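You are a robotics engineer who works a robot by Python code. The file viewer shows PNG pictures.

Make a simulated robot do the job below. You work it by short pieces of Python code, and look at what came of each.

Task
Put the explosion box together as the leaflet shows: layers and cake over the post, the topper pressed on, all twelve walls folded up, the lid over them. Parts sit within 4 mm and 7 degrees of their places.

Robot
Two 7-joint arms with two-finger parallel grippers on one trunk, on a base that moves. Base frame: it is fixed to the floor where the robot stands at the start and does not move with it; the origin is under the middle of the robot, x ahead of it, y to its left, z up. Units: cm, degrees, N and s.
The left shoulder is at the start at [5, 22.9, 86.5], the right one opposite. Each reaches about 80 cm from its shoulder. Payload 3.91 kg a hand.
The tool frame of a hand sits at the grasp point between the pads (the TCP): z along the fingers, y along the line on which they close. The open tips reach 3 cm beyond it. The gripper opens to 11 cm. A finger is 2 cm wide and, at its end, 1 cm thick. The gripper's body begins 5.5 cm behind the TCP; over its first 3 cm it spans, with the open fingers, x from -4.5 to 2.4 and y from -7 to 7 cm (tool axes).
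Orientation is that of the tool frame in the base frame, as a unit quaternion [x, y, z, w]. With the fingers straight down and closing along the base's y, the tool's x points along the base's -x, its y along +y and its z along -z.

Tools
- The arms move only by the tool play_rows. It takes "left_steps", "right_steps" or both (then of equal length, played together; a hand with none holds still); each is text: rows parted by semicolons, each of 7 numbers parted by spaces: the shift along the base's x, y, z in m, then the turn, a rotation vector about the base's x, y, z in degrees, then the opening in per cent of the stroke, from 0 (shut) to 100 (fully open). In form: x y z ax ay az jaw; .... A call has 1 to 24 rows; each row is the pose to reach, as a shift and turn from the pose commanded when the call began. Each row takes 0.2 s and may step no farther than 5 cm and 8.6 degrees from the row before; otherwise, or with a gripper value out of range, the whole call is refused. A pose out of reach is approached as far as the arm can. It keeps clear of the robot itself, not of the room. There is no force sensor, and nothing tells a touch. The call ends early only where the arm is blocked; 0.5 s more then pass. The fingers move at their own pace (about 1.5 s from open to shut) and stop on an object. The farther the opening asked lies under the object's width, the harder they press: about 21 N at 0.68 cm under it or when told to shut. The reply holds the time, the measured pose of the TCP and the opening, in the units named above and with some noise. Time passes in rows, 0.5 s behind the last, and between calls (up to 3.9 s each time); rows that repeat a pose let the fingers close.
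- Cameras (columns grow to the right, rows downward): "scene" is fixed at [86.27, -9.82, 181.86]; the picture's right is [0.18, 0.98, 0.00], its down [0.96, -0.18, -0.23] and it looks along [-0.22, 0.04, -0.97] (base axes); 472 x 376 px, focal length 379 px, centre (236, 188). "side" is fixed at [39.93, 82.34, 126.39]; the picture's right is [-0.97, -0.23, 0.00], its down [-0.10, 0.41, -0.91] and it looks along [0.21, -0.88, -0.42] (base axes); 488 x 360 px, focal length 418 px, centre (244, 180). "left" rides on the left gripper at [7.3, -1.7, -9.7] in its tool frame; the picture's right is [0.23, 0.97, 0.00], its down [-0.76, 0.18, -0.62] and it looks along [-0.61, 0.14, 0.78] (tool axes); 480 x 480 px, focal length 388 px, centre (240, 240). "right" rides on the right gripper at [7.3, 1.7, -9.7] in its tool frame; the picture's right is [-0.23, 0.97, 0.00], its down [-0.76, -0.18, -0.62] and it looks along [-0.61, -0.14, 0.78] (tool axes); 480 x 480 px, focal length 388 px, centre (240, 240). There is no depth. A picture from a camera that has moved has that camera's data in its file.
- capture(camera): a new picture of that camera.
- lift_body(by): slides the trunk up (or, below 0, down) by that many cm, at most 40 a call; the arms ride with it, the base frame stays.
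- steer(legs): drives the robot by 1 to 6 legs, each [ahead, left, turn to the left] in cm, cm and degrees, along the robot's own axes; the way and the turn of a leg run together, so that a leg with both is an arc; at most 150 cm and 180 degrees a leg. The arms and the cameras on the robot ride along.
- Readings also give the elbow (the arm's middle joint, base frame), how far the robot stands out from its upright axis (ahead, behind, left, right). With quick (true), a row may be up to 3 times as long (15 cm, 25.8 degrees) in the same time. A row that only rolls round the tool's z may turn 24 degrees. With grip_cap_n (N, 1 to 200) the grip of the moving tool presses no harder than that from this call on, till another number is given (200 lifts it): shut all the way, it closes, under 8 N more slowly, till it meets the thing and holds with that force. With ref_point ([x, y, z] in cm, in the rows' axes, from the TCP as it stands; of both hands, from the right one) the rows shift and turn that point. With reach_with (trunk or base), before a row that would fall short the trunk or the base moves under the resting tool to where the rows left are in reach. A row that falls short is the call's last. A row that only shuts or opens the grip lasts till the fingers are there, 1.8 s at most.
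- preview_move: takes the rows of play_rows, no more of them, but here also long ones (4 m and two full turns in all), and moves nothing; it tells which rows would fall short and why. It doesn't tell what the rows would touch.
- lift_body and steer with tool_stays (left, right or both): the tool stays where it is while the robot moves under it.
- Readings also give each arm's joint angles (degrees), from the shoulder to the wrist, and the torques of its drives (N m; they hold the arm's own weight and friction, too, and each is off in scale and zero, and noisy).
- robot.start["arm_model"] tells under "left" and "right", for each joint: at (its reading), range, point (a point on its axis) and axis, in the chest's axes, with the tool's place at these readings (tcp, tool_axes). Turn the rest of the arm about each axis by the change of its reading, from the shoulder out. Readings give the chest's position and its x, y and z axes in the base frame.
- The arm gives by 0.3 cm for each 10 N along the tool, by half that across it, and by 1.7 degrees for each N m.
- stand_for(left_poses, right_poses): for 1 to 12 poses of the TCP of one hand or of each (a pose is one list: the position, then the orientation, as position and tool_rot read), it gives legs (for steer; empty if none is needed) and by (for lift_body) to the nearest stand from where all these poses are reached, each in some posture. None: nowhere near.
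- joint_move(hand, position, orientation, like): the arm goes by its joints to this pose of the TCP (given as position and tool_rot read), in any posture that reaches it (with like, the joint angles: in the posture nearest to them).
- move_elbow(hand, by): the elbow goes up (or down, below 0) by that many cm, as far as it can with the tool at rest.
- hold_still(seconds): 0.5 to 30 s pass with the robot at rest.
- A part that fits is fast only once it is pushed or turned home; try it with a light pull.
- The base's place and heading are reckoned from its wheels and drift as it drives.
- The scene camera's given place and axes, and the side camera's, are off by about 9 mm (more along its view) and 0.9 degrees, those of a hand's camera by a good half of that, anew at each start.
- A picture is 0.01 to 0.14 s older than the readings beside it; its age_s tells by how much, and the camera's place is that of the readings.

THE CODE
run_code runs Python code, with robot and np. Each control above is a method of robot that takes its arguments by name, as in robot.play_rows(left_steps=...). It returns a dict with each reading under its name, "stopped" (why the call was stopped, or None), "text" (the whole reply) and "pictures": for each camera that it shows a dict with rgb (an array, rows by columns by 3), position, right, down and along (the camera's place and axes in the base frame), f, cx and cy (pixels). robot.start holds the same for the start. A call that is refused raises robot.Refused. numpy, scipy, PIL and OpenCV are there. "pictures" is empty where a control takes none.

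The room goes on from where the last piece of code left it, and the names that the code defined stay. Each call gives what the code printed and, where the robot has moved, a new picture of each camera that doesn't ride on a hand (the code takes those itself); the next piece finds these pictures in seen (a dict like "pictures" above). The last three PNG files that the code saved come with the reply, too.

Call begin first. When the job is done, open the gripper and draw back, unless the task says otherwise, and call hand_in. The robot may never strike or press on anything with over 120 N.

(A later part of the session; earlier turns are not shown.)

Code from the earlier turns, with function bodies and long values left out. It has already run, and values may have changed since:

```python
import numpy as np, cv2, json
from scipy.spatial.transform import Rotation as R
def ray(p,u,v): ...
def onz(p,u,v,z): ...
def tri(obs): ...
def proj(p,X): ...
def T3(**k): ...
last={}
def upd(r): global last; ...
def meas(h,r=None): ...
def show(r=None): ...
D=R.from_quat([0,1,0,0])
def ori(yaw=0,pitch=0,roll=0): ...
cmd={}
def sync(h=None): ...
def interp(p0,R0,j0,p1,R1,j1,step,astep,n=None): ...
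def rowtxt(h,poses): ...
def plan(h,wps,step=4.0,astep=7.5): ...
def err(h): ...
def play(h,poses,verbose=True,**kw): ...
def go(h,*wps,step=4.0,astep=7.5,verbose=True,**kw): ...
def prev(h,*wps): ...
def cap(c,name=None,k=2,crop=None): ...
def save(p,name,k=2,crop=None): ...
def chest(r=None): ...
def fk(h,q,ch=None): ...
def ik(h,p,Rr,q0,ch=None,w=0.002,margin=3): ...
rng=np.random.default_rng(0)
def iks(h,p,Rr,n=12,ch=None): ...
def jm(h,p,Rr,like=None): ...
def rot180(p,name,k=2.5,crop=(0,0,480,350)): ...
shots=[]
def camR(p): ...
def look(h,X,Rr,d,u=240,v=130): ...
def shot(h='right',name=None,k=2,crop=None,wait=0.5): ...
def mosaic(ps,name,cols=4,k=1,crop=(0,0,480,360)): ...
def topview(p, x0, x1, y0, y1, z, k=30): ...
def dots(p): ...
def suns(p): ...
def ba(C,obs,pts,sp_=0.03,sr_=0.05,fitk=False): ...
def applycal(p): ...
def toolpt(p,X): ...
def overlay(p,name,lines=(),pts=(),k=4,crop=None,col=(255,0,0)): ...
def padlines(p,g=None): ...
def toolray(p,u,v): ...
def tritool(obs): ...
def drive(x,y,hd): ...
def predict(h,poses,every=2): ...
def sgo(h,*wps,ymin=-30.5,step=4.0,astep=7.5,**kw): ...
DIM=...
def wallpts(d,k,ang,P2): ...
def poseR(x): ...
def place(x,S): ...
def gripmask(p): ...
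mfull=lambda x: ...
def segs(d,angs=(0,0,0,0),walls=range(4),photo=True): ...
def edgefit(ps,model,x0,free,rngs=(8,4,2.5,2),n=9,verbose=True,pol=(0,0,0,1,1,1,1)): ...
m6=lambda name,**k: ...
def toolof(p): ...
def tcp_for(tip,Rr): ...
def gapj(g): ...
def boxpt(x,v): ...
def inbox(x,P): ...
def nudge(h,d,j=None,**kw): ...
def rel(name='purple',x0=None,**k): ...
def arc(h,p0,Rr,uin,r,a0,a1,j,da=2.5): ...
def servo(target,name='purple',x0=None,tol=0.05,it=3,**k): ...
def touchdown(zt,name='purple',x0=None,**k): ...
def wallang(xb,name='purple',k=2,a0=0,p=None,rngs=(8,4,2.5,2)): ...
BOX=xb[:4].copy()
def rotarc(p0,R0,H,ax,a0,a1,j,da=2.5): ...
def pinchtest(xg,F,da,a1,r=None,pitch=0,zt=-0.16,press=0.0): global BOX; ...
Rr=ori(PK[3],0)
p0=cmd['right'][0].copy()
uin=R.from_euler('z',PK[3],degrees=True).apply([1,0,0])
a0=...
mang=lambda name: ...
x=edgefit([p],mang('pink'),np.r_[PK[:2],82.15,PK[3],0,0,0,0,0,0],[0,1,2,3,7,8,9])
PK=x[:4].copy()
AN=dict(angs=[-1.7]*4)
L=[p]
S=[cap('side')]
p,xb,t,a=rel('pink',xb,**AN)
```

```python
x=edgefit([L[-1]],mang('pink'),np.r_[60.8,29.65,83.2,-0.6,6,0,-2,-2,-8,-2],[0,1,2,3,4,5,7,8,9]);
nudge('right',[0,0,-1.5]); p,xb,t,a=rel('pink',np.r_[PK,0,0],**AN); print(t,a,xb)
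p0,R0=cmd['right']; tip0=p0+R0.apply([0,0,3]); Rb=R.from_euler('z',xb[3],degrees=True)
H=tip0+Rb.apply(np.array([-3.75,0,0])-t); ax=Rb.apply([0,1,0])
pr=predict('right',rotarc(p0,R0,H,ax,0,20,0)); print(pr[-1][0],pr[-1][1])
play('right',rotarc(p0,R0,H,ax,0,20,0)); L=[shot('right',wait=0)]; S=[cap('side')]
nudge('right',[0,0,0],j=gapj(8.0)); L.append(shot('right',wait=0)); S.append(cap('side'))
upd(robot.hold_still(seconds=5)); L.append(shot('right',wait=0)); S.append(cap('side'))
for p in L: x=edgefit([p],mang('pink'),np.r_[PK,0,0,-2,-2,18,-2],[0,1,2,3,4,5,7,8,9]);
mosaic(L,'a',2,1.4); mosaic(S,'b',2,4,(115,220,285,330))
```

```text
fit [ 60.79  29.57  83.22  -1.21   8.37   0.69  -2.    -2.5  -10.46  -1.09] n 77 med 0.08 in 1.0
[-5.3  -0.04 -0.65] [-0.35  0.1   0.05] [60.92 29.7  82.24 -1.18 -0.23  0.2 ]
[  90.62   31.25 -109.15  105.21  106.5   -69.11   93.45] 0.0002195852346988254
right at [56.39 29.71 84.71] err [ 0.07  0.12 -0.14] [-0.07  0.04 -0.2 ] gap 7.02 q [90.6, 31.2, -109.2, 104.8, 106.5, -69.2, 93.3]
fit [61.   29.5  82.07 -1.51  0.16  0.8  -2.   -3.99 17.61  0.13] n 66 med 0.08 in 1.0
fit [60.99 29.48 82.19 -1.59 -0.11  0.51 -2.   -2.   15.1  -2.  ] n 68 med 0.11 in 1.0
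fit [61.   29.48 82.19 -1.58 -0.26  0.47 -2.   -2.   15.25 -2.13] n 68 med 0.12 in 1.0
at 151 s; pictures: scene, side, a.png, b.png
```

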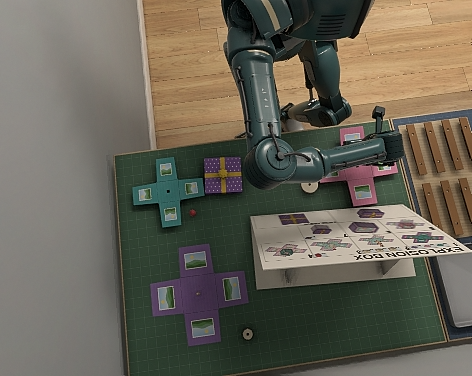

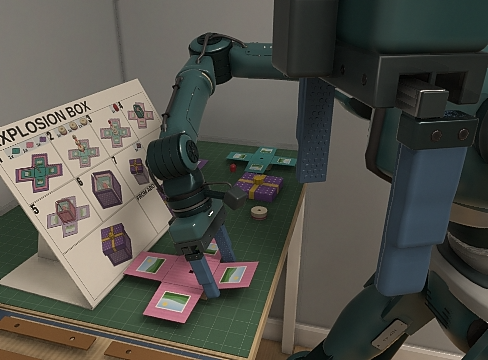

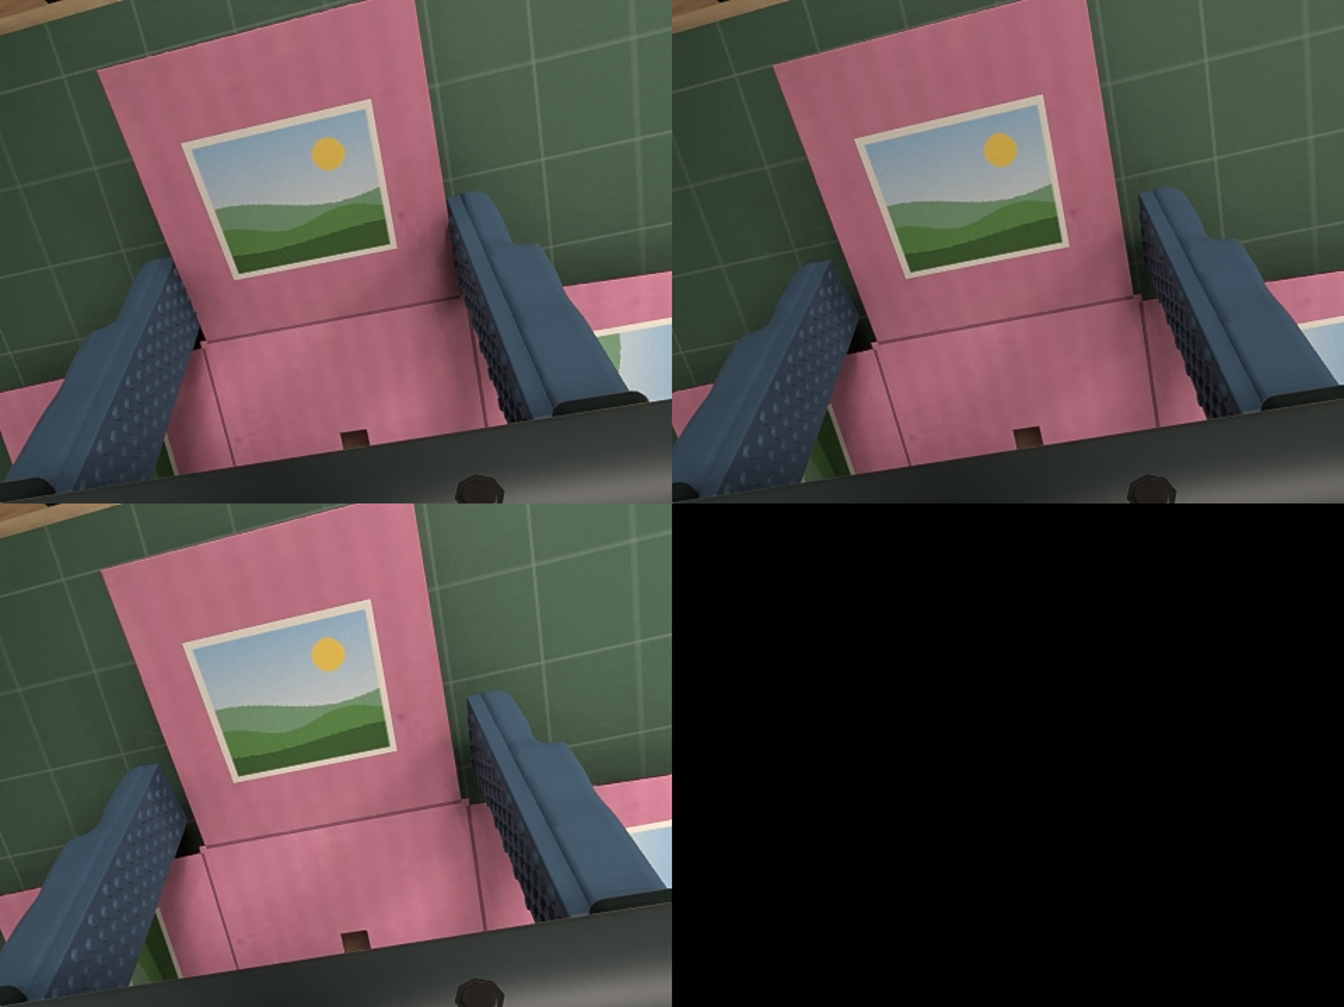

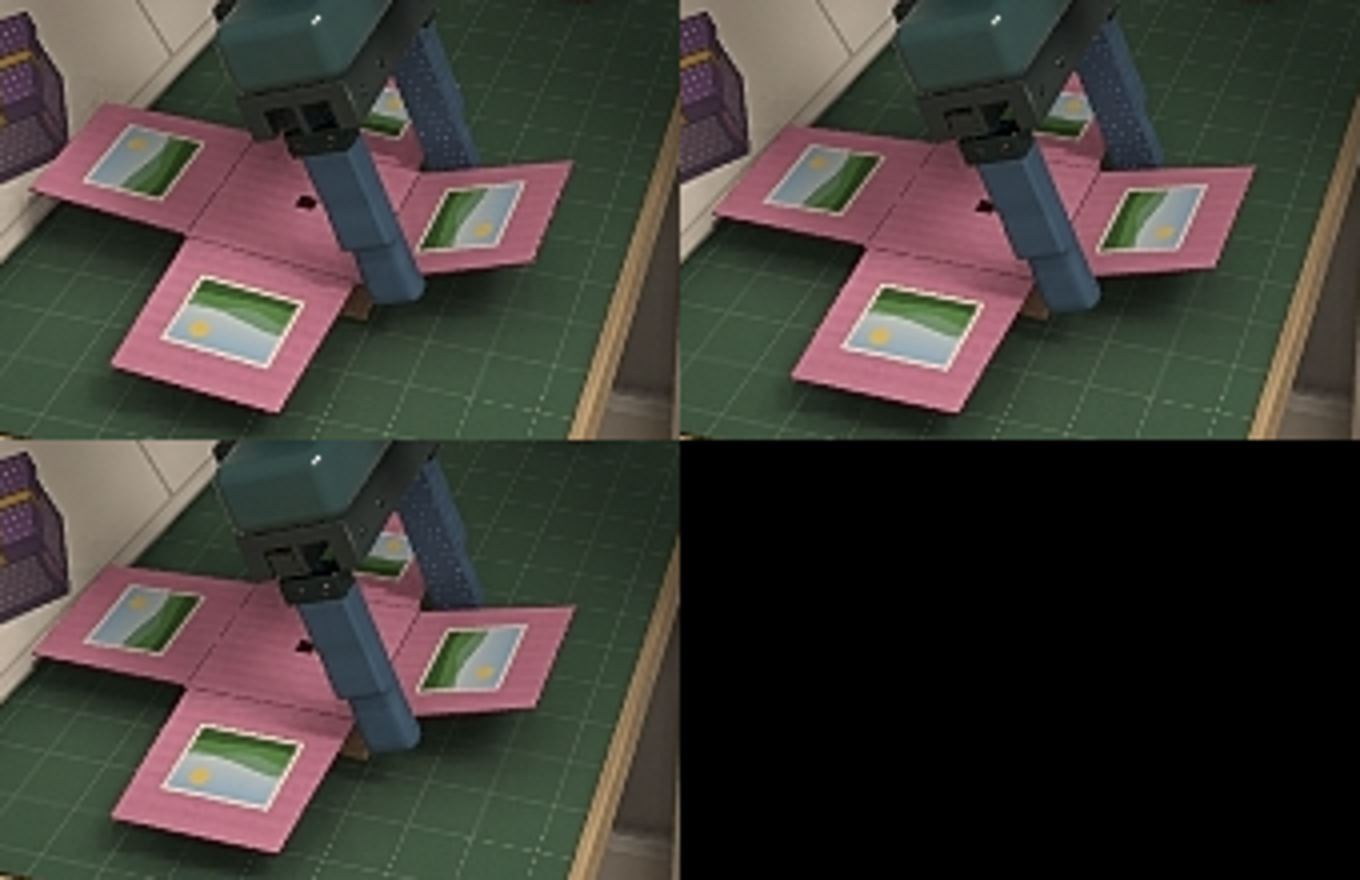

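```python
# re-grip at the wall's present angle and press it flat again
play('right',rotarc(p0,R0,H,ax,20,17,gapj(8.0)),verbose=False)
nudge('right',[0,0,0],j=0,grip_cap_n=15)
play('right',rotarc(p0+[0,0,.08],R0,H+[0,0,.08],ax,17,-5,0),verbose=False)
nudge('right',[0,0,0],j=gapj(8.0))
go('right',(cmd['right'][0]+[-2.5,0,2.0],ori(-1.5,0)))
p=shot('right','a',2.5,(0,0,480,360))
x=edgefit([p],mang('pink'),np.r_[PK,0,0,-2,-2,0,-2],[0,1,2,3,4,5,8]);
```

```text
right at [52.78 29.61 86.27] err [ 0.05 -0.   -0.12] [-0.35 -0.34  0.01] gap 7.97 q [99.4, 24.1, -114.6, 121.2, 86.5, -68.2, 122.8]
fit [60.87 29.61 82.27 -0.85 -0.72  0.53 -2.   -2.   -1.1  -2.  ] n 82 med 0.08 in 1.0
at 157 s; pictures: scene, side, a.png
```

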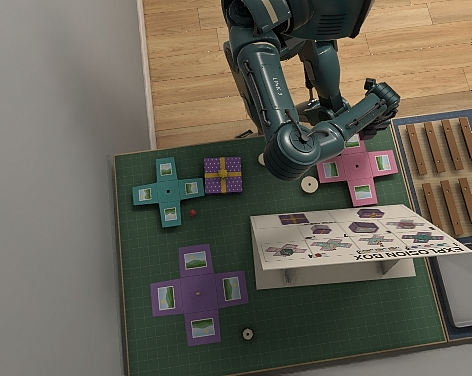

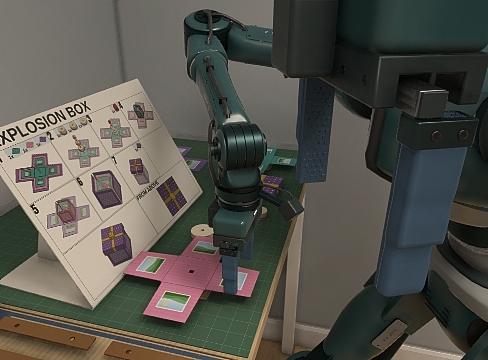

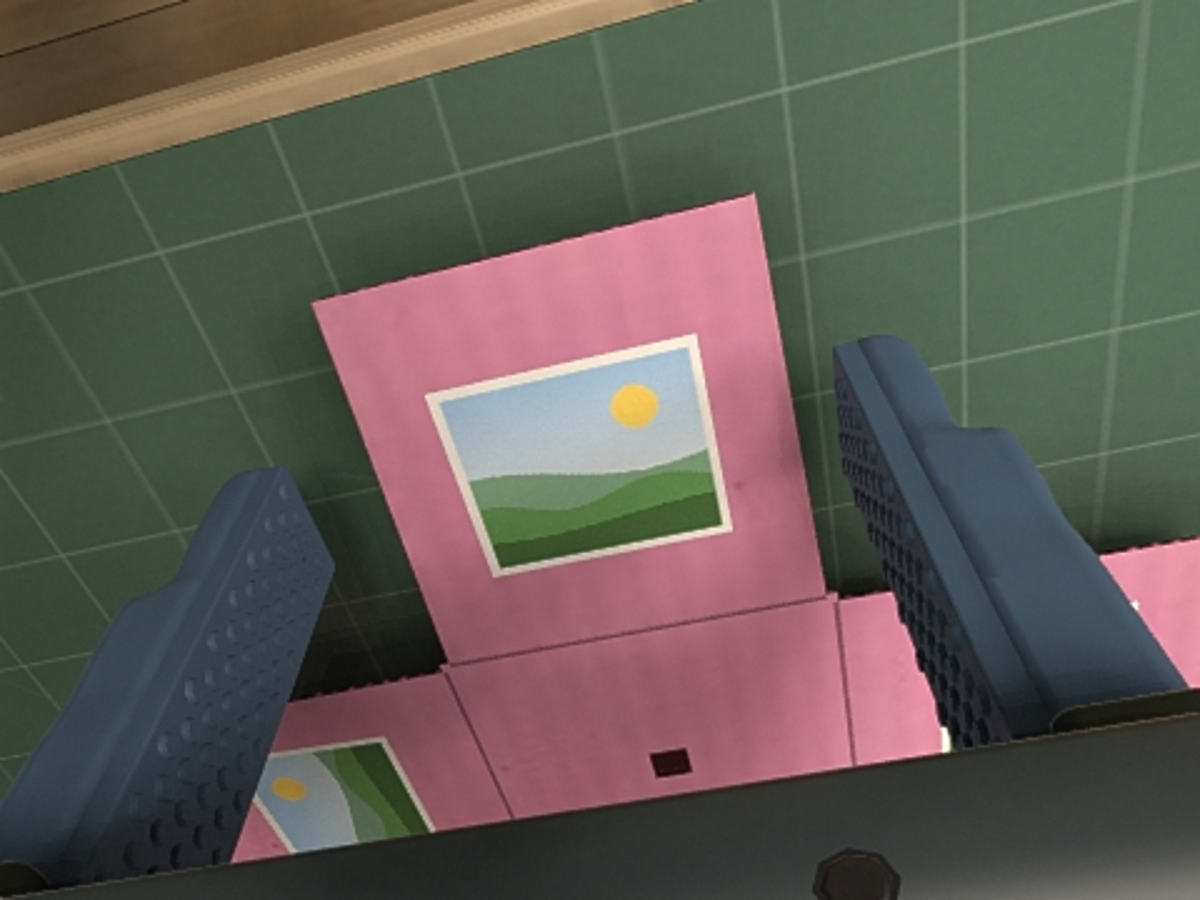

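```python
W2=dict(walls=[2]); xw=np.r_[60.87,29.61,82.27,-0.85,-1.8,0.3]
def trial(depth,F,xg=-9.3,lift=(0.4,0.4)):
    global xw
    import io,contextlib
    with contextlib.redirect_stdout(io.StringIO()):
        p,xw,t=servo([xg,0,-depth],'pink',xw,tol=0.03,it=5,**W2)
    c0=cmd['right'][0].copy()
    nudge('right',[0,0,0],j=0,grip_cap_n=F); upd(robot.hold_still(seconds=0.5)); out=['d %.2f F %g gap %.2f'%(t[2],F,last['right_finger_gap'])]
    xb=xw.copy()
    for dz in (0,)+tuple(lift)+(0,):
        if dz: nudge('right',[0,0,dz]); xb[2]+=dz*0.3; xb[4]+=dz*4
        elif len(out)>1: upd(robot.hold_still(seconds=2))
        if last['right_finger_gap']<6.4: out.append('SLIP'); break
        p,xb,t,a=rel('pink',xb,**W2); out.append('[%.2f %.2f tilt %.1f gap %.2f]'%(t[0],t[2],xb[4],last['right_finger_gap']))
    if out[-1]=='SLIP': nudge('right',[0,0,0],j=gapj(7.8),grip_cap_n=200); go('right',(c0,None),verbose=False)
    else: go('right',(c0,None),verbose=False); nudge('right',[0,0,0],j=gapj(7.8),grip_cap_n=200)
    print(*out)
for d,F in [(0.3,3),(0.3,15),(0.2,3),(0.2,15),(0.15,3),(0.15,15)]: trial(d,F)
print(xw)
```

```text
d -0.35 F 3 gap 6.74 [-9.25 -0.41 tilt -1.8 gap 6.74] [-9.24 -0.44 tilt -0.3 gap 6.74] [-9.24 -0.46 tilt 2.4 gap 6.74] [-9.24 -0.46 tilt 2.6 gap 6.74]
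d -0.32 F 15 gap 6.68 [-9.26 -0.38 tilt -1.8 gap 6.68] [-9.26 -0.38 tilt -1.8 gap 6.68] [-9.26 -0.38 tilt -1.7 gap 6.68] [-9.26 -0.38 tilt -1.6 gap 6.68]
d -0.22 F 3 gap 6.77 [-9.29 -0.18 tilt -4.4 gap 6.77] [-9.28 -0.24 tilt -2.2 gap 6.77] [-9.27 -0.27 tilt 0.0 gap 6.77] [-9.28 -0.26 tilt 0.2 gap 6.76]
d -0.19 F 15 gap 6.66 [-9.30 -0.19 tilt -3.6 gap 6.66] [-9.30 -0.18 tilt -3.7 gap 6.66] [-9.30 -0.19 tilt -3.7 gap 6.66] [-9.30 -0.19 tilt -3.6 gap 6.66]
d -0.14 F 3 gap 6.74 [-9.30 -0.22 tilt -5.7 gap 6.74] [-9.30 -0.22 tilt -4.2 gap 6.75] [-9.29 -0.27 tilt -2.0 gap 6.75] [-9.29 -0.28 tilt -1.7 gap 6.74]
d -0.17 F 15 gap 6.68 [-9.32 -0.20 tilt -6.1 gap 6.68] [-9.32 -0.20 tilt -6.0 gap 6.68] [-9.32 -0.20 tilt -6.0 gap 6.68] [-9.32 -0.21 tilt -5.7 gap 6.68]
[60.82 29.86 82.57 -1.13 -6.29  0.29]
at 204 s; pictures: scene, side
```

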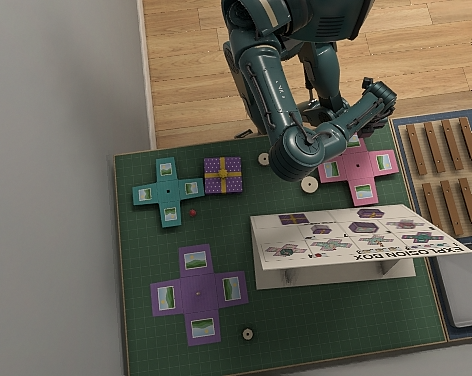

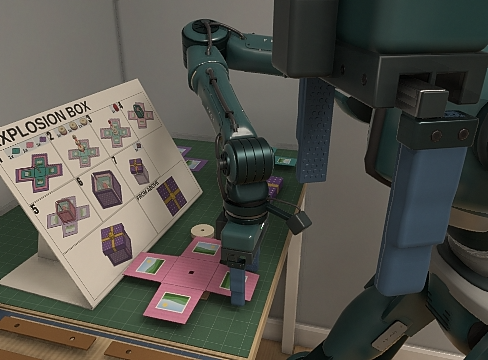

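```python
import io,contextlib
def quiet(f,*a,**k):
    with contextlib.redirect_stdout(io.StringIO()): return f(*a,**k)
def trial2(depth,F,ang,xg=-9.3):
    global xw
    p,xw,t,a=rel('pink',xw,**W2)
    Rr=R.from_euler('z',xw[3],degrees=True)*R.from_euler('y',xw[4],degrees=True)*D
    tip=cmd['right'][0]+cmd['right'][1].apply([0,0,3]); go('right',(tcp_for(tip,Rr),Rr),verbose=False)
    p,xw,t=quiet(servo,[xg,0,-depth],'pink',xw,tol=0.025,it=6,**W2)
    p0,R0=cmd['right']; tip0=p0+R0.apply([0,0,3]); H=tip0+poseR(xw).apply(np.array([-3.75,0,0])-t); ax=poseR(xw).apply([0,1,0])
    nudge('right',[0,0,0],j=0,grip_cap_n=F); upd(robot.hold_still(seconds=0.5)); out=['tilt %.1f d %.2f F %g gap %.2f'%(xw[4],t[2],F,last['right_finger_gap'])]
    def xat(an):
        Q=R.from_rotvec(ax*np.radians(an)); x=xw.copy(); Hs=place(xw,[-3.75,0,0]); x[:3]=Hs+Q.apply(xw[:3]-Hs); x[4]+=an; return x
    a0=0
    for an in (0,ang):
        if an: play('right',rotarc(p0,R0,H,ax,a0,an,0),verbose=False); a0=an
        if last['right_finger_gap']<6.4: out.append('SLIP'); break
        p,xb,t,a=rel('pink',xat(an),**W2); out.append('[%.2f %.2f tilt %.1f gap %.2f]'%(t[0],t[2],xb[4],last['right_finger_gap']))
    if out[-1]=='SLIP': nudge('right',[0,0,0],j=gapj(7.8),grip_cap_n=200); play('right',rotarc(p0,R0,H,ax,a0,0,gapj(7.8)),verbose=False)
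    else:
        back=max(0,-xw[4]+4.5); play('right',rotarc(p0,R0,H,ax,a0,min(back,a0-.1)*0+(-xw[4]-1),0),verbose=False); nudge('right',[0,0,0],j=gapj(7.8),grip_cap_n=200); xw=xat(-xw[4]-2)
    print(*out)
trial2(0.25,15,16)
for d,F in [(0.15,15),(0.11,15),(0.15,4),(0.08,15)]: trial2(d,F,10)
p=shot('right','a',2,(0,0,480,360))
```

```text
tilt -6.4 d -0.27 F 15 gap 6.69 [-9.29 -0.32 tilt -6.4 gap 6.69] [-9.31 -0.29 tilt 9.2 gap 6.69]
tilt -1.3 d -0.18 F 15 gap 6.67 [-9.39 -0.23 tilt -1.1 gap 6.67] [-9.39 -0.21 tilt 7.4 gap 6.67]
tilt -1.7 d -0.11 F 15 gap 6.61 [-9.23 -0.48 tilt 2.4 gap 6.61] [-9.27 -0.02 tilt 10.5 gap 6.61]
tilt -5.9 d -0.26 F 4 gap 6.64 [-9.00 -0.48 tilt -3.8 gap 6.64] [-9.01 -0.47 tilt 2.1 gap 6.64]
tilt -4.7 d -0.25 F 15 gap 6.58 [-9.04 -0.47 tilt -3.3 gap 6.58] [-9.06 -0.44 tilt 4.0 gap 6.58]
at 244 s; pictures: scene, side, a.png
```

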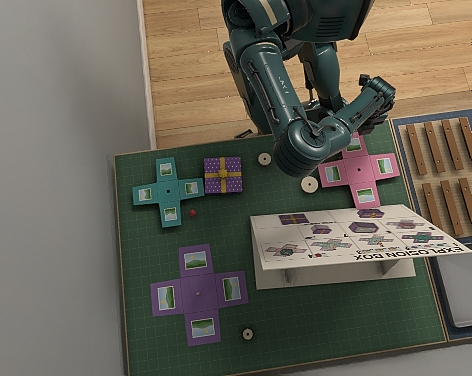

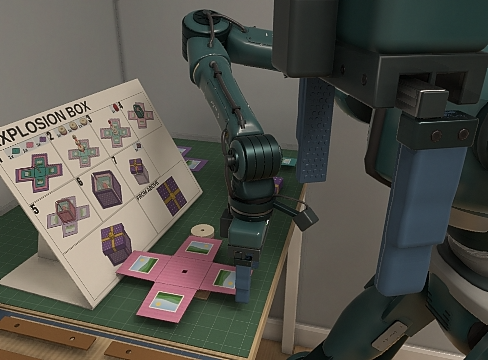

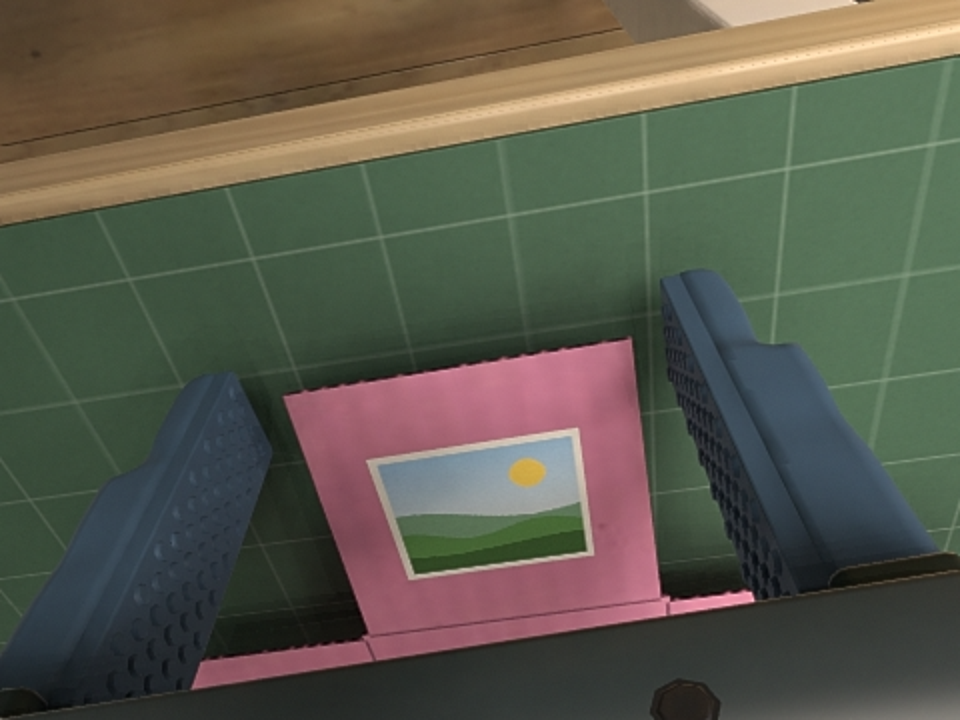

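```python
nudge('right',[0,0,3]); go('right',([57,31,96],ori(-1,0),100))
p=shot('right','a',2.5,(0,0,480,360)); save(cap('side'),'b',5,(105,210,285,340))
```

```text
right at [57.2  31.14 96.24] err [0.2  0.14 0.24] [ 0.12  0.11 -0.03] gap 11.01 q [111.0, 27.4, -106.9, 114.1, 104.7, -76.4, 108.4]
at 246 s; pictures: scene, side, a.png, b.png
```

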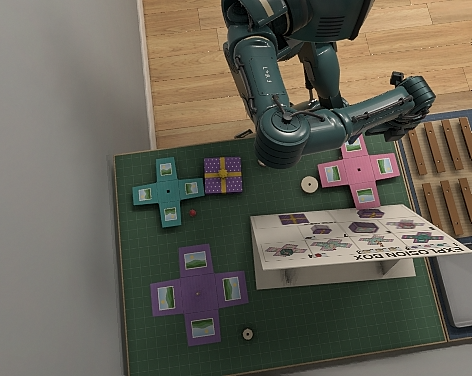

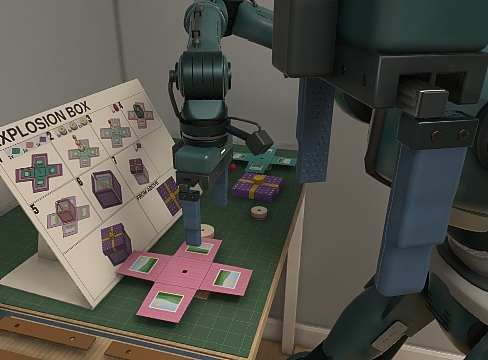

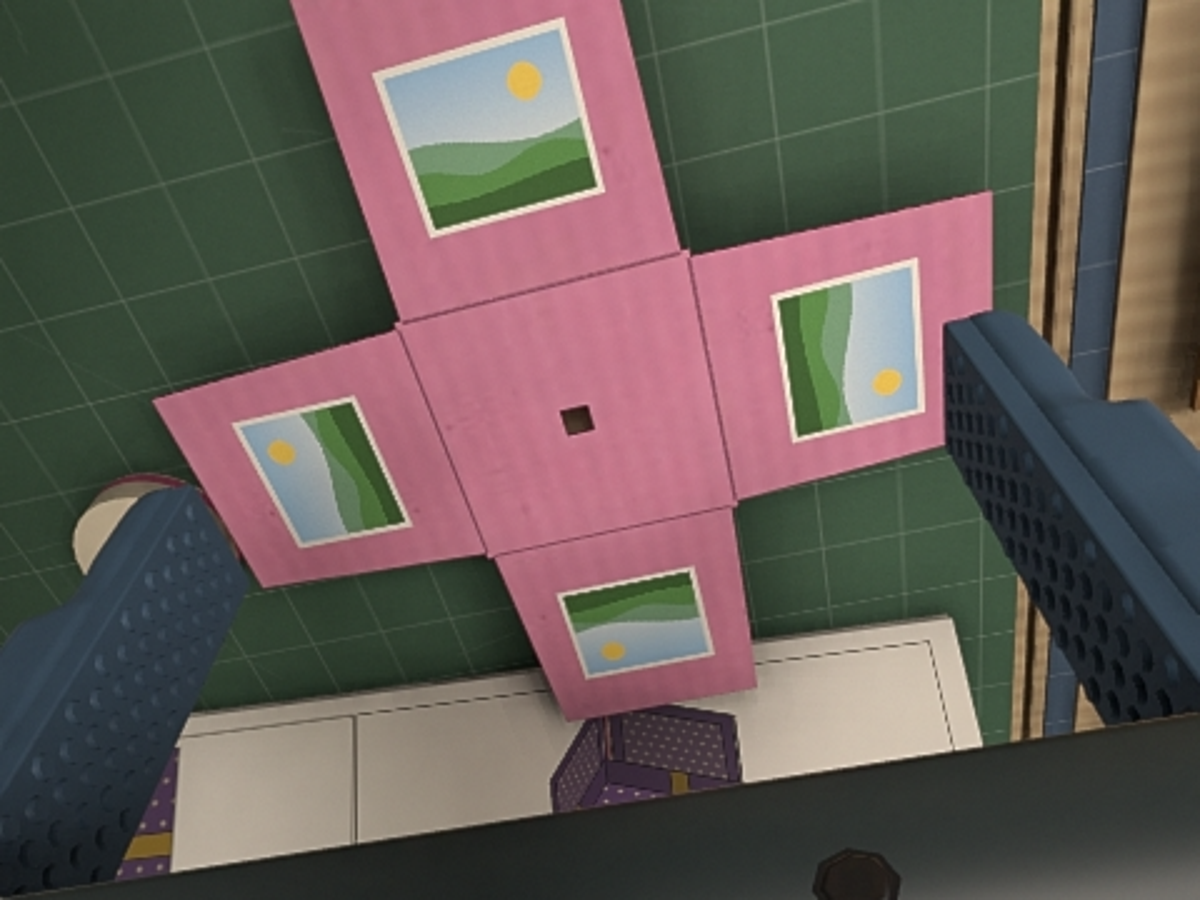

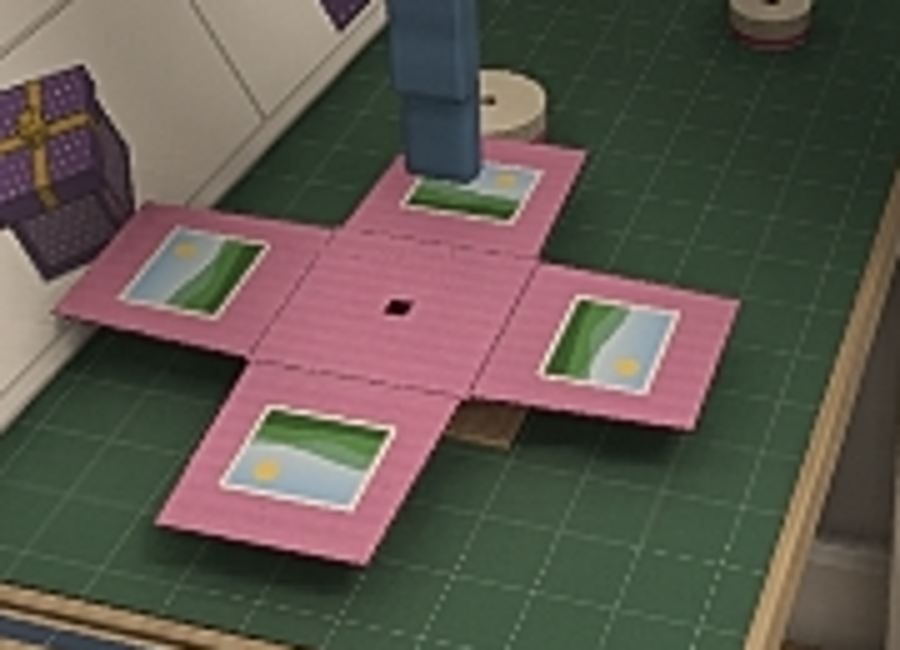

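```python
def score(p,S,n=9,pol=(0,0,0,1,1,1,1)):
    t=np.linspace(.12,.88,n)[None,:,None]; Xp=(S[:,:1]*(1-t)+S[:,1:]*t).reshape(-1,3); T=np.repeat(S[:,1]-S[:,0],n,0); PL=np.repeat(np.resize(pol,len(S)),n)
    im=cv2.GaussianBlur(p['rgb'].astype(np.float32),(0,0),0.6); m=gripmask(p) if 'gap' in p else np.ones(im.shape[:2])
    uv=proj(p,Xp); tg=proj(p,Xp+T*0.01)-uv; tg/=np.linalg.norm(tg,axis=1,keepdims=True)+1e-12; nr=np.c_[-tg[:,1],tg[:,0]]
    H,W=m.shape; ok=(uv[:,0]>4)&(uv[:,0]<W-4)&(uv[:,1]>4)&(uv[:,1]<H-4); ok[ok]&=m[uv[ok,1].astype(int),uv[ok,0].astype(int)]>0
    ss=np.arange(-2.5,2.51,.25); Q=(uv[:,None]+nr[:,None]*ss[None,:,None]-.5).astype(np.float32); pr=cv2.remap(im,Q[...,0],Q[...,1],cv2.INTER_CUBIC)
    df=pr[:,4:]-pr[:,:-4]; gr=np.where(PL[:,None]>0,np.clip(df.sum(2)/1.73,0,None),np.linalg.norm(df,axis=2)); sc=ss[2:-2]
    good=(np.abs(sc[gr.argmax(1)])<0.6)&(gr.max(1)>6)
    return (good&ok).sum()/max(ok.sum(),1),int(ok.sum())
def rfit(p,model,x0,free,sd=None,tries=25,want=0.85,**k):
    x0=np.array(x0,float); free=list(free); best=(-1,None); pol=k.get('pol',(0,0,0,1,1,1,1))
    sd=np.array(sd if sd is not None else [.4,.4,.25,1.5,2,1]+[4]*(len(x0)-6))[:len(x0)]
    for i in range(tries):
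        xs=x0.copy()
        if i: xs[free]+=(rng.normal(size=len(x0))*sd)[free]*(0.5+i/tries)
        try: x=edgefit([p],model,xs,free,verbose=False,rngs=(12,7,4,2.5,2) if i%2 else (8,4,2.5,2),**k)
        except Exception: continue
        sc,n=score(p,model(x),pol=pol); sc*=min(1,n/30)
        if sc>best[0]: best=(sc,x)
        if sc>=want: break
    return best[1],best[0]
def rel(name='purple',x0=None,minq=0.75,**k):
    p=shot('right',wait=0); x0=np.r_[BOX,0,0] if x0 is None else x0
    xb,q=rfit(p,m6(name,**k),x0,range(6)); tp,Rt=toolof(p)
    if q<minq: overlay(p,'bad',m6(name,**k)(xb),k=2); raise RuntimeError('poor fit %.2f'%q)
    return p,xb,inbox(xb,tp),np.degrees((poseR(xb).inv()*Rt*D.inv()).as_rotvec())
xp,q=rfit(p,mang('pink'),np.r_[62,30.3,82.2,-1,0,0,-2,-2,-2,-2],range(10)); print(xp,q)
sgo('right',([60,20,100],ori(5,0)),([68,-2,100],ori(0,0)),([77,-18,92],ori(-1,0),gapj(9.3)))
p=shot('right'); xb,q=rfit(p,m6('purple'),[87.3,-18.3,80.25,-1,0,0],range(6)); print(xb,q); BOX=xb[:4].copy()
```

```text
[62.12 29.85 82.23  0.07  0.31  0.07  1.76 -1.66 -0.9  -1.51] 0.9911504424778761
right at [ 77.2  -18.    91.86] err [ 0.2   0.   -0.14] [ 0.23 -0.    0.2 ] gap 9.29 q [106.6, 93.2, -106.9, 85.7, 89.4, -89.6, 18.6]
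   elbow [48.07, -25.27, 111.13] pred [ 47.86 -25.42 111.1 ]
[ 87.66 -18.33  80.26  -1.15   0.17   0.1 ] 1.0
at 250 s; pictures: scene, side
```

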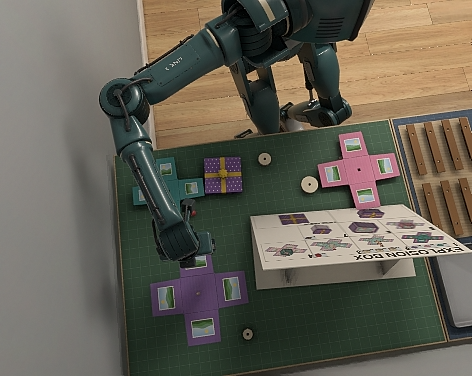

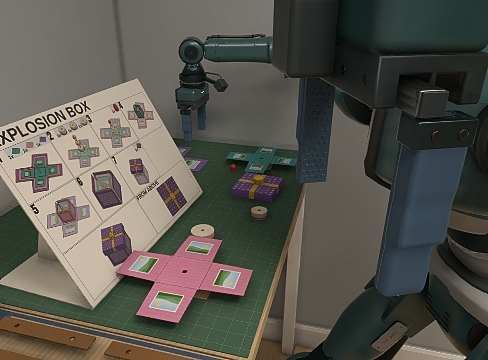

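```python
Rr=ori(BOX[3],0); xg=-10.5
go('right',(tcp_for(boxpt(BOX,[xg,0,0.7]),Rr),Rr,gapj(9.3)),verbose=False)
p,xb,t=servo([xg,0,0.4]); BOX=xb[:4].copy()
p,xb,t=touchdown(-0.16)
nudge('right',[0,0,-0.05]); p,xb,t,a=rel(); print(t,a)
p0,R0=cmd['right']; p0=p0+[0,0,0.08]; tip0=p0+R0.apply([0,0,3]); Rb=R.from_euler('z',xb[3],degrees=True)
H=tip0+Rb.apply(np.array([-4.5,0,0])-t); ax=Rb.apply([0,1,0])
nudge('right',[0,0,0],j=0,grip_cap_n=15); print(last['right_finger_gap'])
L=[shot('right',wait=0)]
for a0,a1 in((0,3),(3,8),(8,14)):
    if last['right_finger_gap']<7.8: break
    play('right',rotarc(p0,R0,H,ax,a0,a1,0)); L.append(shot('right',wait=0))
mosaic(L,'a',2,1.5)
```

```text
servo [-10.48  -0.01   0.38] [-0.08  0.03 -0.28] [ 87.71 -18.38  80.24  -1.09   0.08   0.15]
touch 3 [-10.48  -0.02  -0.15] [-0.07  0.04 -0.29] cmd [ 76.83 -18.15  83.07]
[-10.48  -0.01  -0.15] [-0.07  0.03 -0.27]
7.53
at 256 s; pictures: scene, side, a.png
```

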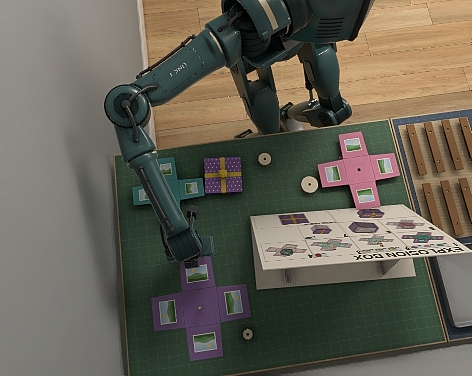

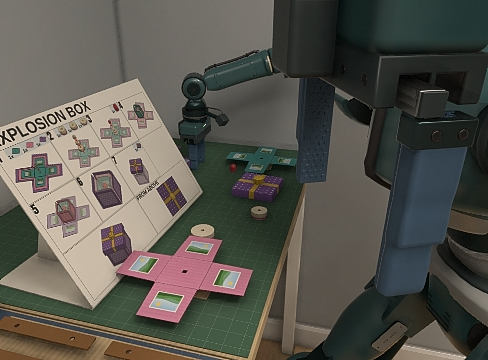

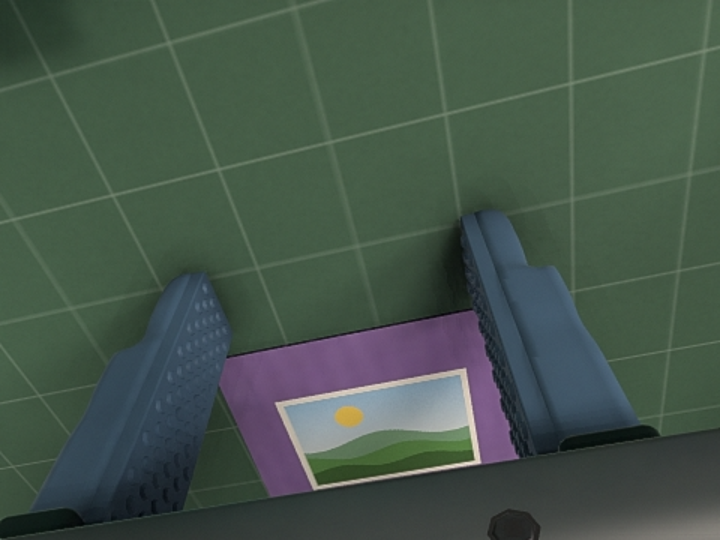

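```python
nudge('right',[0,0,0.5],j=100,grip_cap_n=200); nudge('right',[0,0,10])
sgo('right',([75,-16,97],ori(0,0)))
drive(25.5,20,25)
p=shot('right','a',2.5,(0,0,480,360)); print(onz(p,240,240,80))
xb,q=rfit(p,m6('purple'),[91.3,-18.3,80.25,-1,0,0],range(6),sd=[1,1,.2,2,.5,.5]); print(xb,q)
```

```text
right at [ 75.16 -15.93  97.01] err [0.16 0.07 0.01] [-0.11 -0.23 -0.34] gap 10.98 q [104.8, 95.3, -95.6, 93.6, 89.0, -99.2, 23.7]
   elbow [47.21, -25.6, 111.26] pred [ 47.06 -25.9  111.  ]
base [25.81, 19.99, 25.3] dt 1.2 R [80.63, -17.0, 96.97] elbow [52.47, -27.07, 111.27] L [43.68, 59.49, 116.02] [38.6, 29.5, 56.0, 63.7]
[ 94.28 -19.62  80.  ]
[ 91.2  -18.37  80.35  -0.89   0.09   0.1 ] 1.0
at 262 s; pictures: scene, side, a.png
```

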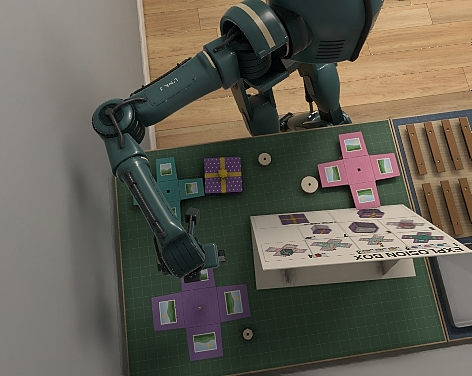

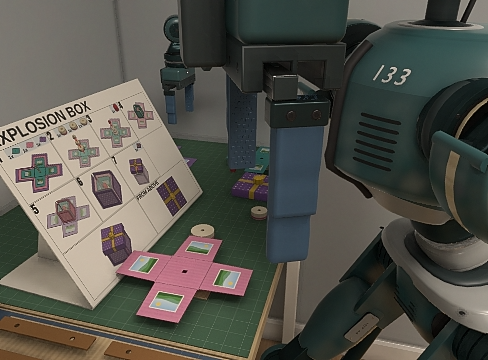

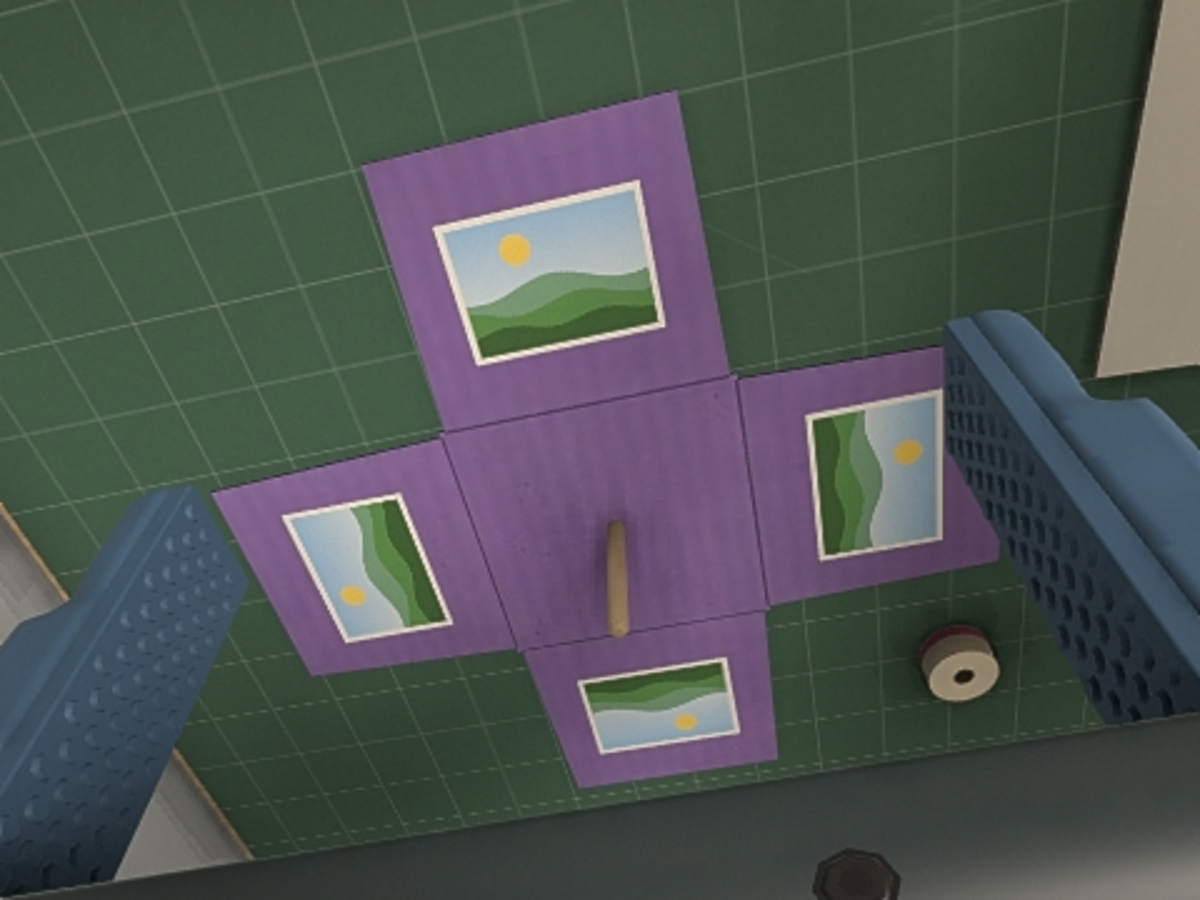

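```python
BOX=xb[:4].copy(); BOX[2]=80.25
Rr=ori(BOX[3],0)
sgo('right',(tcp_for(boxpt(BOX,[0,0,8]),Rr),Rr,gapj(4)))
p,xb,t,a=rel(); print(t,a,xb)
nudge('right',[-t[0],-t[1],2.5-t[2]]); p,xb,t,a=rel(minq=0.5); print(t,a); save(p,'a',2,(0,0,480,360))
assert abs(t[0])<0.3 and abs(t[1])<0.3
nudge('right',[0,0,0],j=0,grip_cap_n=10); print(last['right_finger_gap'])
nudge('right',[0,0,0.3]); go('right',(cmd['right'][0]+[-7.0,-1.0,0],None),step=1.5); nudge('right',[0,0,-0.3])
nudge('right',[0,0,0],j=gapj(4),grip_cap_n=200); nudge('right',[0,0,6]); 
sgo('right',([77,-18,96],ori(0,0),100))
p=shot('right','b',2,(0,0,480,360)); xb,q=rfit(p,m6('purple'),[84.2,-19.3,80.25,-1,0,0],range(6),sd=[1,1,.2,2,.5,.5]); print(xb,q); BOX=xb[:4].copy()
```

```text
right at [ 91.31 -18.57  91.16] err [ 0.11 -0.2  -0.09] [-0.   -0.23 -0.26] gap 3.95 q [94.7, 75.6, -99.6, 59.6, 93.6, -86.0, 10.1]
   elbow [61.43, -21.41, 111.64] pred [ 61.31 -21.2  112.01]
[ 0.26 -0.11  7.99] [ 0.05 -0.3  -0.31] [ 91.18 -18.41  80.15  -0.85   0.13   0.01]
[-0.08  0.16  2.51] [ 0.1  -0.34 -0.32]
0.53
right at [ 83.87 -19.33  85.99] err [-0.07 -0.07 -0.07] [ 0.23  0.11 -0.15] gap 0.54 q [86.9, 89.6, -98.8, 80.9, 92.0, -78.3, 17.4]
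right at [ 76.7  -17.9   95.95] err [-0.3   0.1  -0.05] [-0.11 -0.   -0.11] gap 10.94 q [95.9, 102.3, -87.7, 101.4, 90.3, -98.3, 24.4]
   elbow [48.89, -28.27, 110.53] pred [ 48.99 -28.27 111.28]
[ 84.06 -19.31  80.26  -0.71   0.22  -0.12] 1.0
at 273 s; pictures: scene, side, a.png, b.png
```

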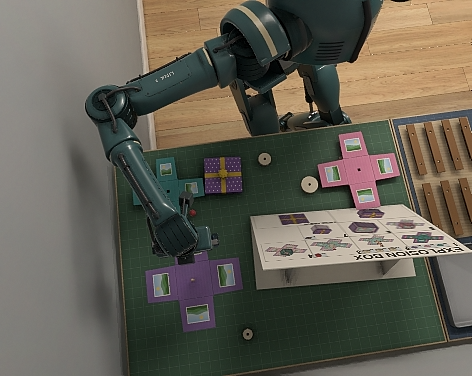

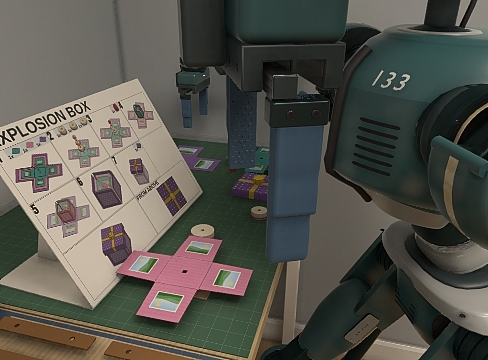

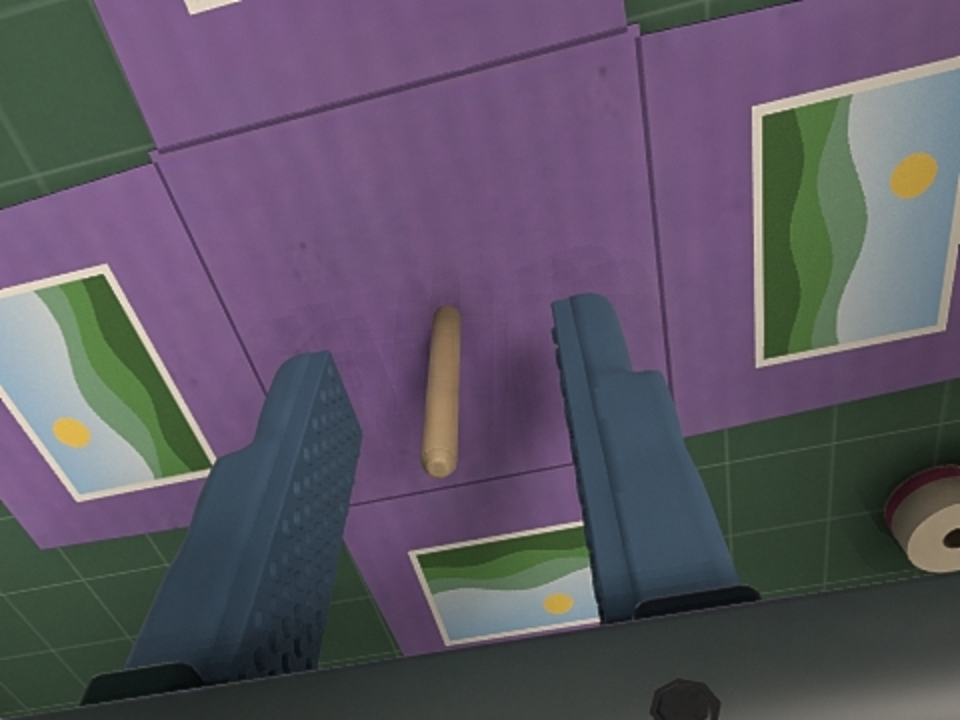

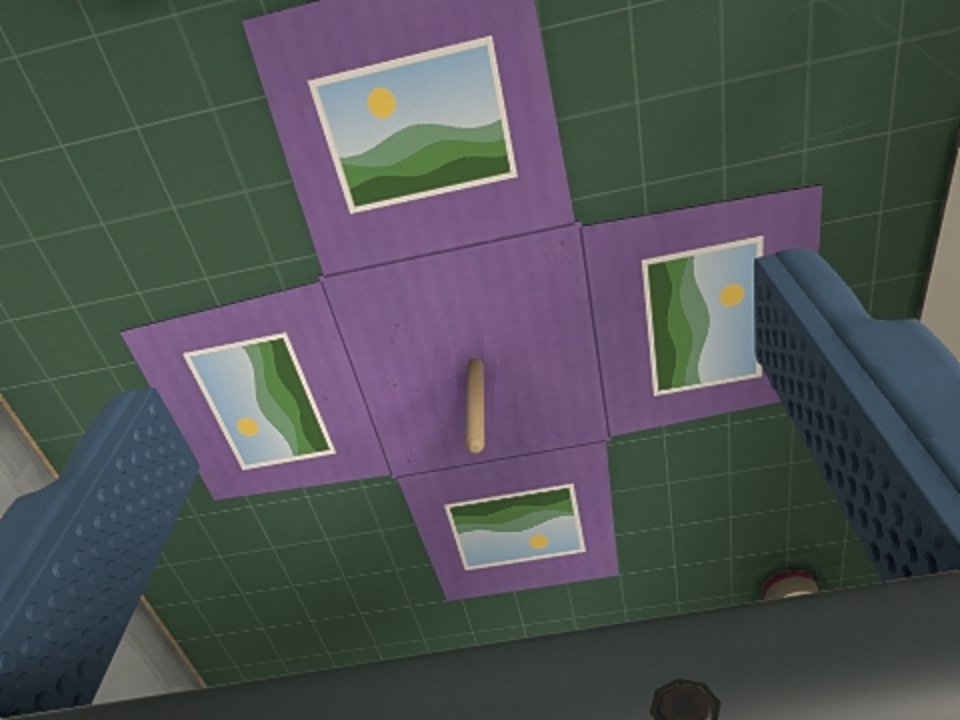

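```python
def heightonaxis(p,u,v,xy):
    o,d=ray(p,u,v); s_=((np.array(xy)-o[:2])@d[:2])/(d[:2]@d[:2]); return o+d*s_
print(heightonaxis(p,476/2,444/2,xb[:2])-xb[:3]); q_=shots[-2]; x_,_=rfit(q_,m6('purple'),[91.2,-18.4,80.2,-.9,0,0],range(6)); print(heightonaxis(q_,439/2,460/2,x_[:2])-x_[:3])
drive(21,22,25)
sgo('right',([66,-2,100],ori(0,0)),([57,29,95],ori(0,0)))
p=shot('right'); xp,q=rfit(p,mang('pink'),xp,range(10),sd=[.6,.6,.2,1.5,.5,.5,1,1,1,1]); print(xp,q)
PK=xp[:4].copy(); AN=dict(angs=xp[6:10].copy()); Rr=ori(PK[3],0)
sgo('right',(tcp_for(boxpt(PK,[-5.3,0,2]),Rr),Rr,gapj(8.2)))
p,xb,t=servo([-5.3,0,1.0],'pink',np.r_[PK,0,0],**AN)
nudge('right',[0,0,-1.0]); p,xb,t=servo([-5.3,0,-0.6],'pink',xb,**AN); save(p,'a',2,(0,0,480,360))
```

```text
[0.01 0.04 5.06]
[-0.   -0.    5.05]
base [20.7, 22.05, 25.2] dt 1.3 R [71.86, -15.84, 95.95] elbow [44.29, -26.1, 110.56] L [38.77, 61.58, 116.09] [37.7, 29.5, 55.9, 62.9]
right at [57.27 29.11 94.83] err [ 0.27  0.11 -0.17] [-0.11 -0.11  0.  ] gap 10.98 q [94.5, 34.7, -89.2, 120.4, 94.9, -91.1, 111.0]
   elbow [65.6, 0.32, 112.8] pred [ 66.12   0.37 113.05]
[62.14 29.74 82.17  0.1   0.24  0.04  1.68 -1.58 -0.84 -1.56] 0.9953917050691244
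right at [56.92 29.78 87.1 ] err [ 0.08  0.05 -0.07] [-0.23 -0.   -0.22] gap 8.17 q [86.1, 33.0, -95.4, 118.9, 83.5, -85.2, 111.6]
   elbow [66.08, 1.05, 108.8] pred [ 66.22   1.33 109.25]
servo [-5.29 -0.02  1.  ] [-0.08 -0.33 -0.19] [62.16 29.96 82.25  0.08  0.26 -0.05]
servo [-5.31 -0.03 -0.59] [-0.43 -0.18 -0.19] [62.15 29.84 82.25  0.21  0.08  0.36]
at 281 s; pictures: scene, side, a.png
```

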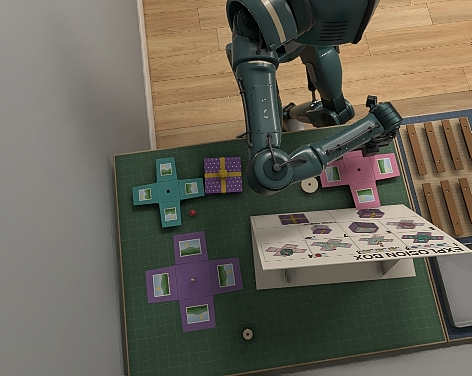

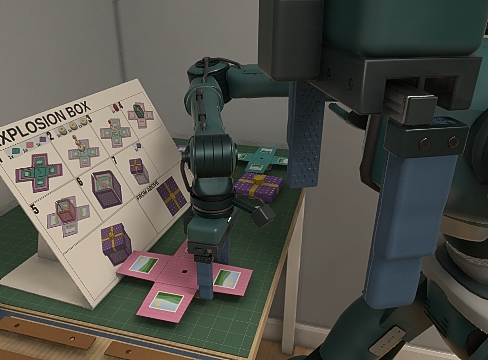

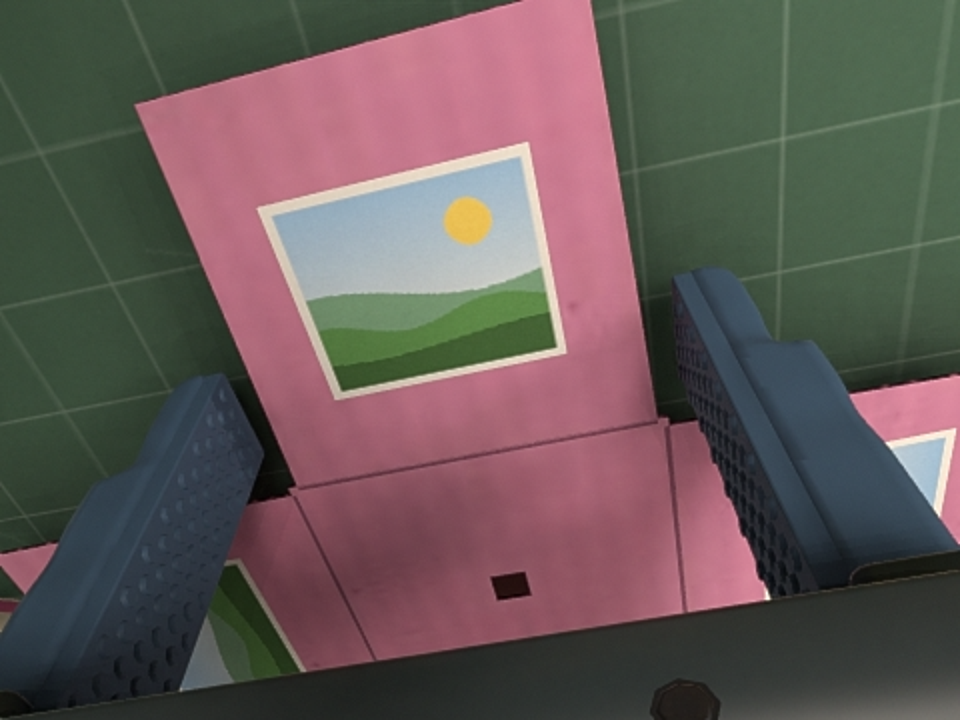

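```python
nudge('right',[0,0,0],j=0,grip_cap_n=15); upd(robot.hold_still(seconds=0.5)); print(last['right_finger_gap'])
c0=cmd['right'][0].copy()
go('right',(c0+[-0.5,0,1.5],None),(c0+[-1.5,0,5],None),([56,29,97],None),step=1.0)
print(last['right_finger_gap']); save(cap('side'),'b',2)
sgo('right',([58.5,-8,97],ori(-0.7,0)),([68,-18.5,96],None),([78.5,-19.3,92.5],None),step=2.0,astep=4)
p=shot('right','a',2.5,(0,0,480,360))
```

```text
6.98
right at [56.14 28.98 97.03] err [ 0.14 -0.02  0.03] [-0.11 -0.   -0.1 ] gap 6.98 q [95.9, 34.2, -85.8, 121.4, 98.1, -94.0, 112.9]
6.98
right at [ 78.59 -19.4   92.39] err [ 0.09 -0.1  -0.11] [0.   0.   0.24] gap 6.98 q [86.3, 92.4, -84.1, 80.3, 89.8, -92.2, 13.6]
   elbow [48.63, -24.33, 110.56] pred [ 48.86 -24.28 110.86]
at 295 s; pictures: scene, side, b.png, a.png
```

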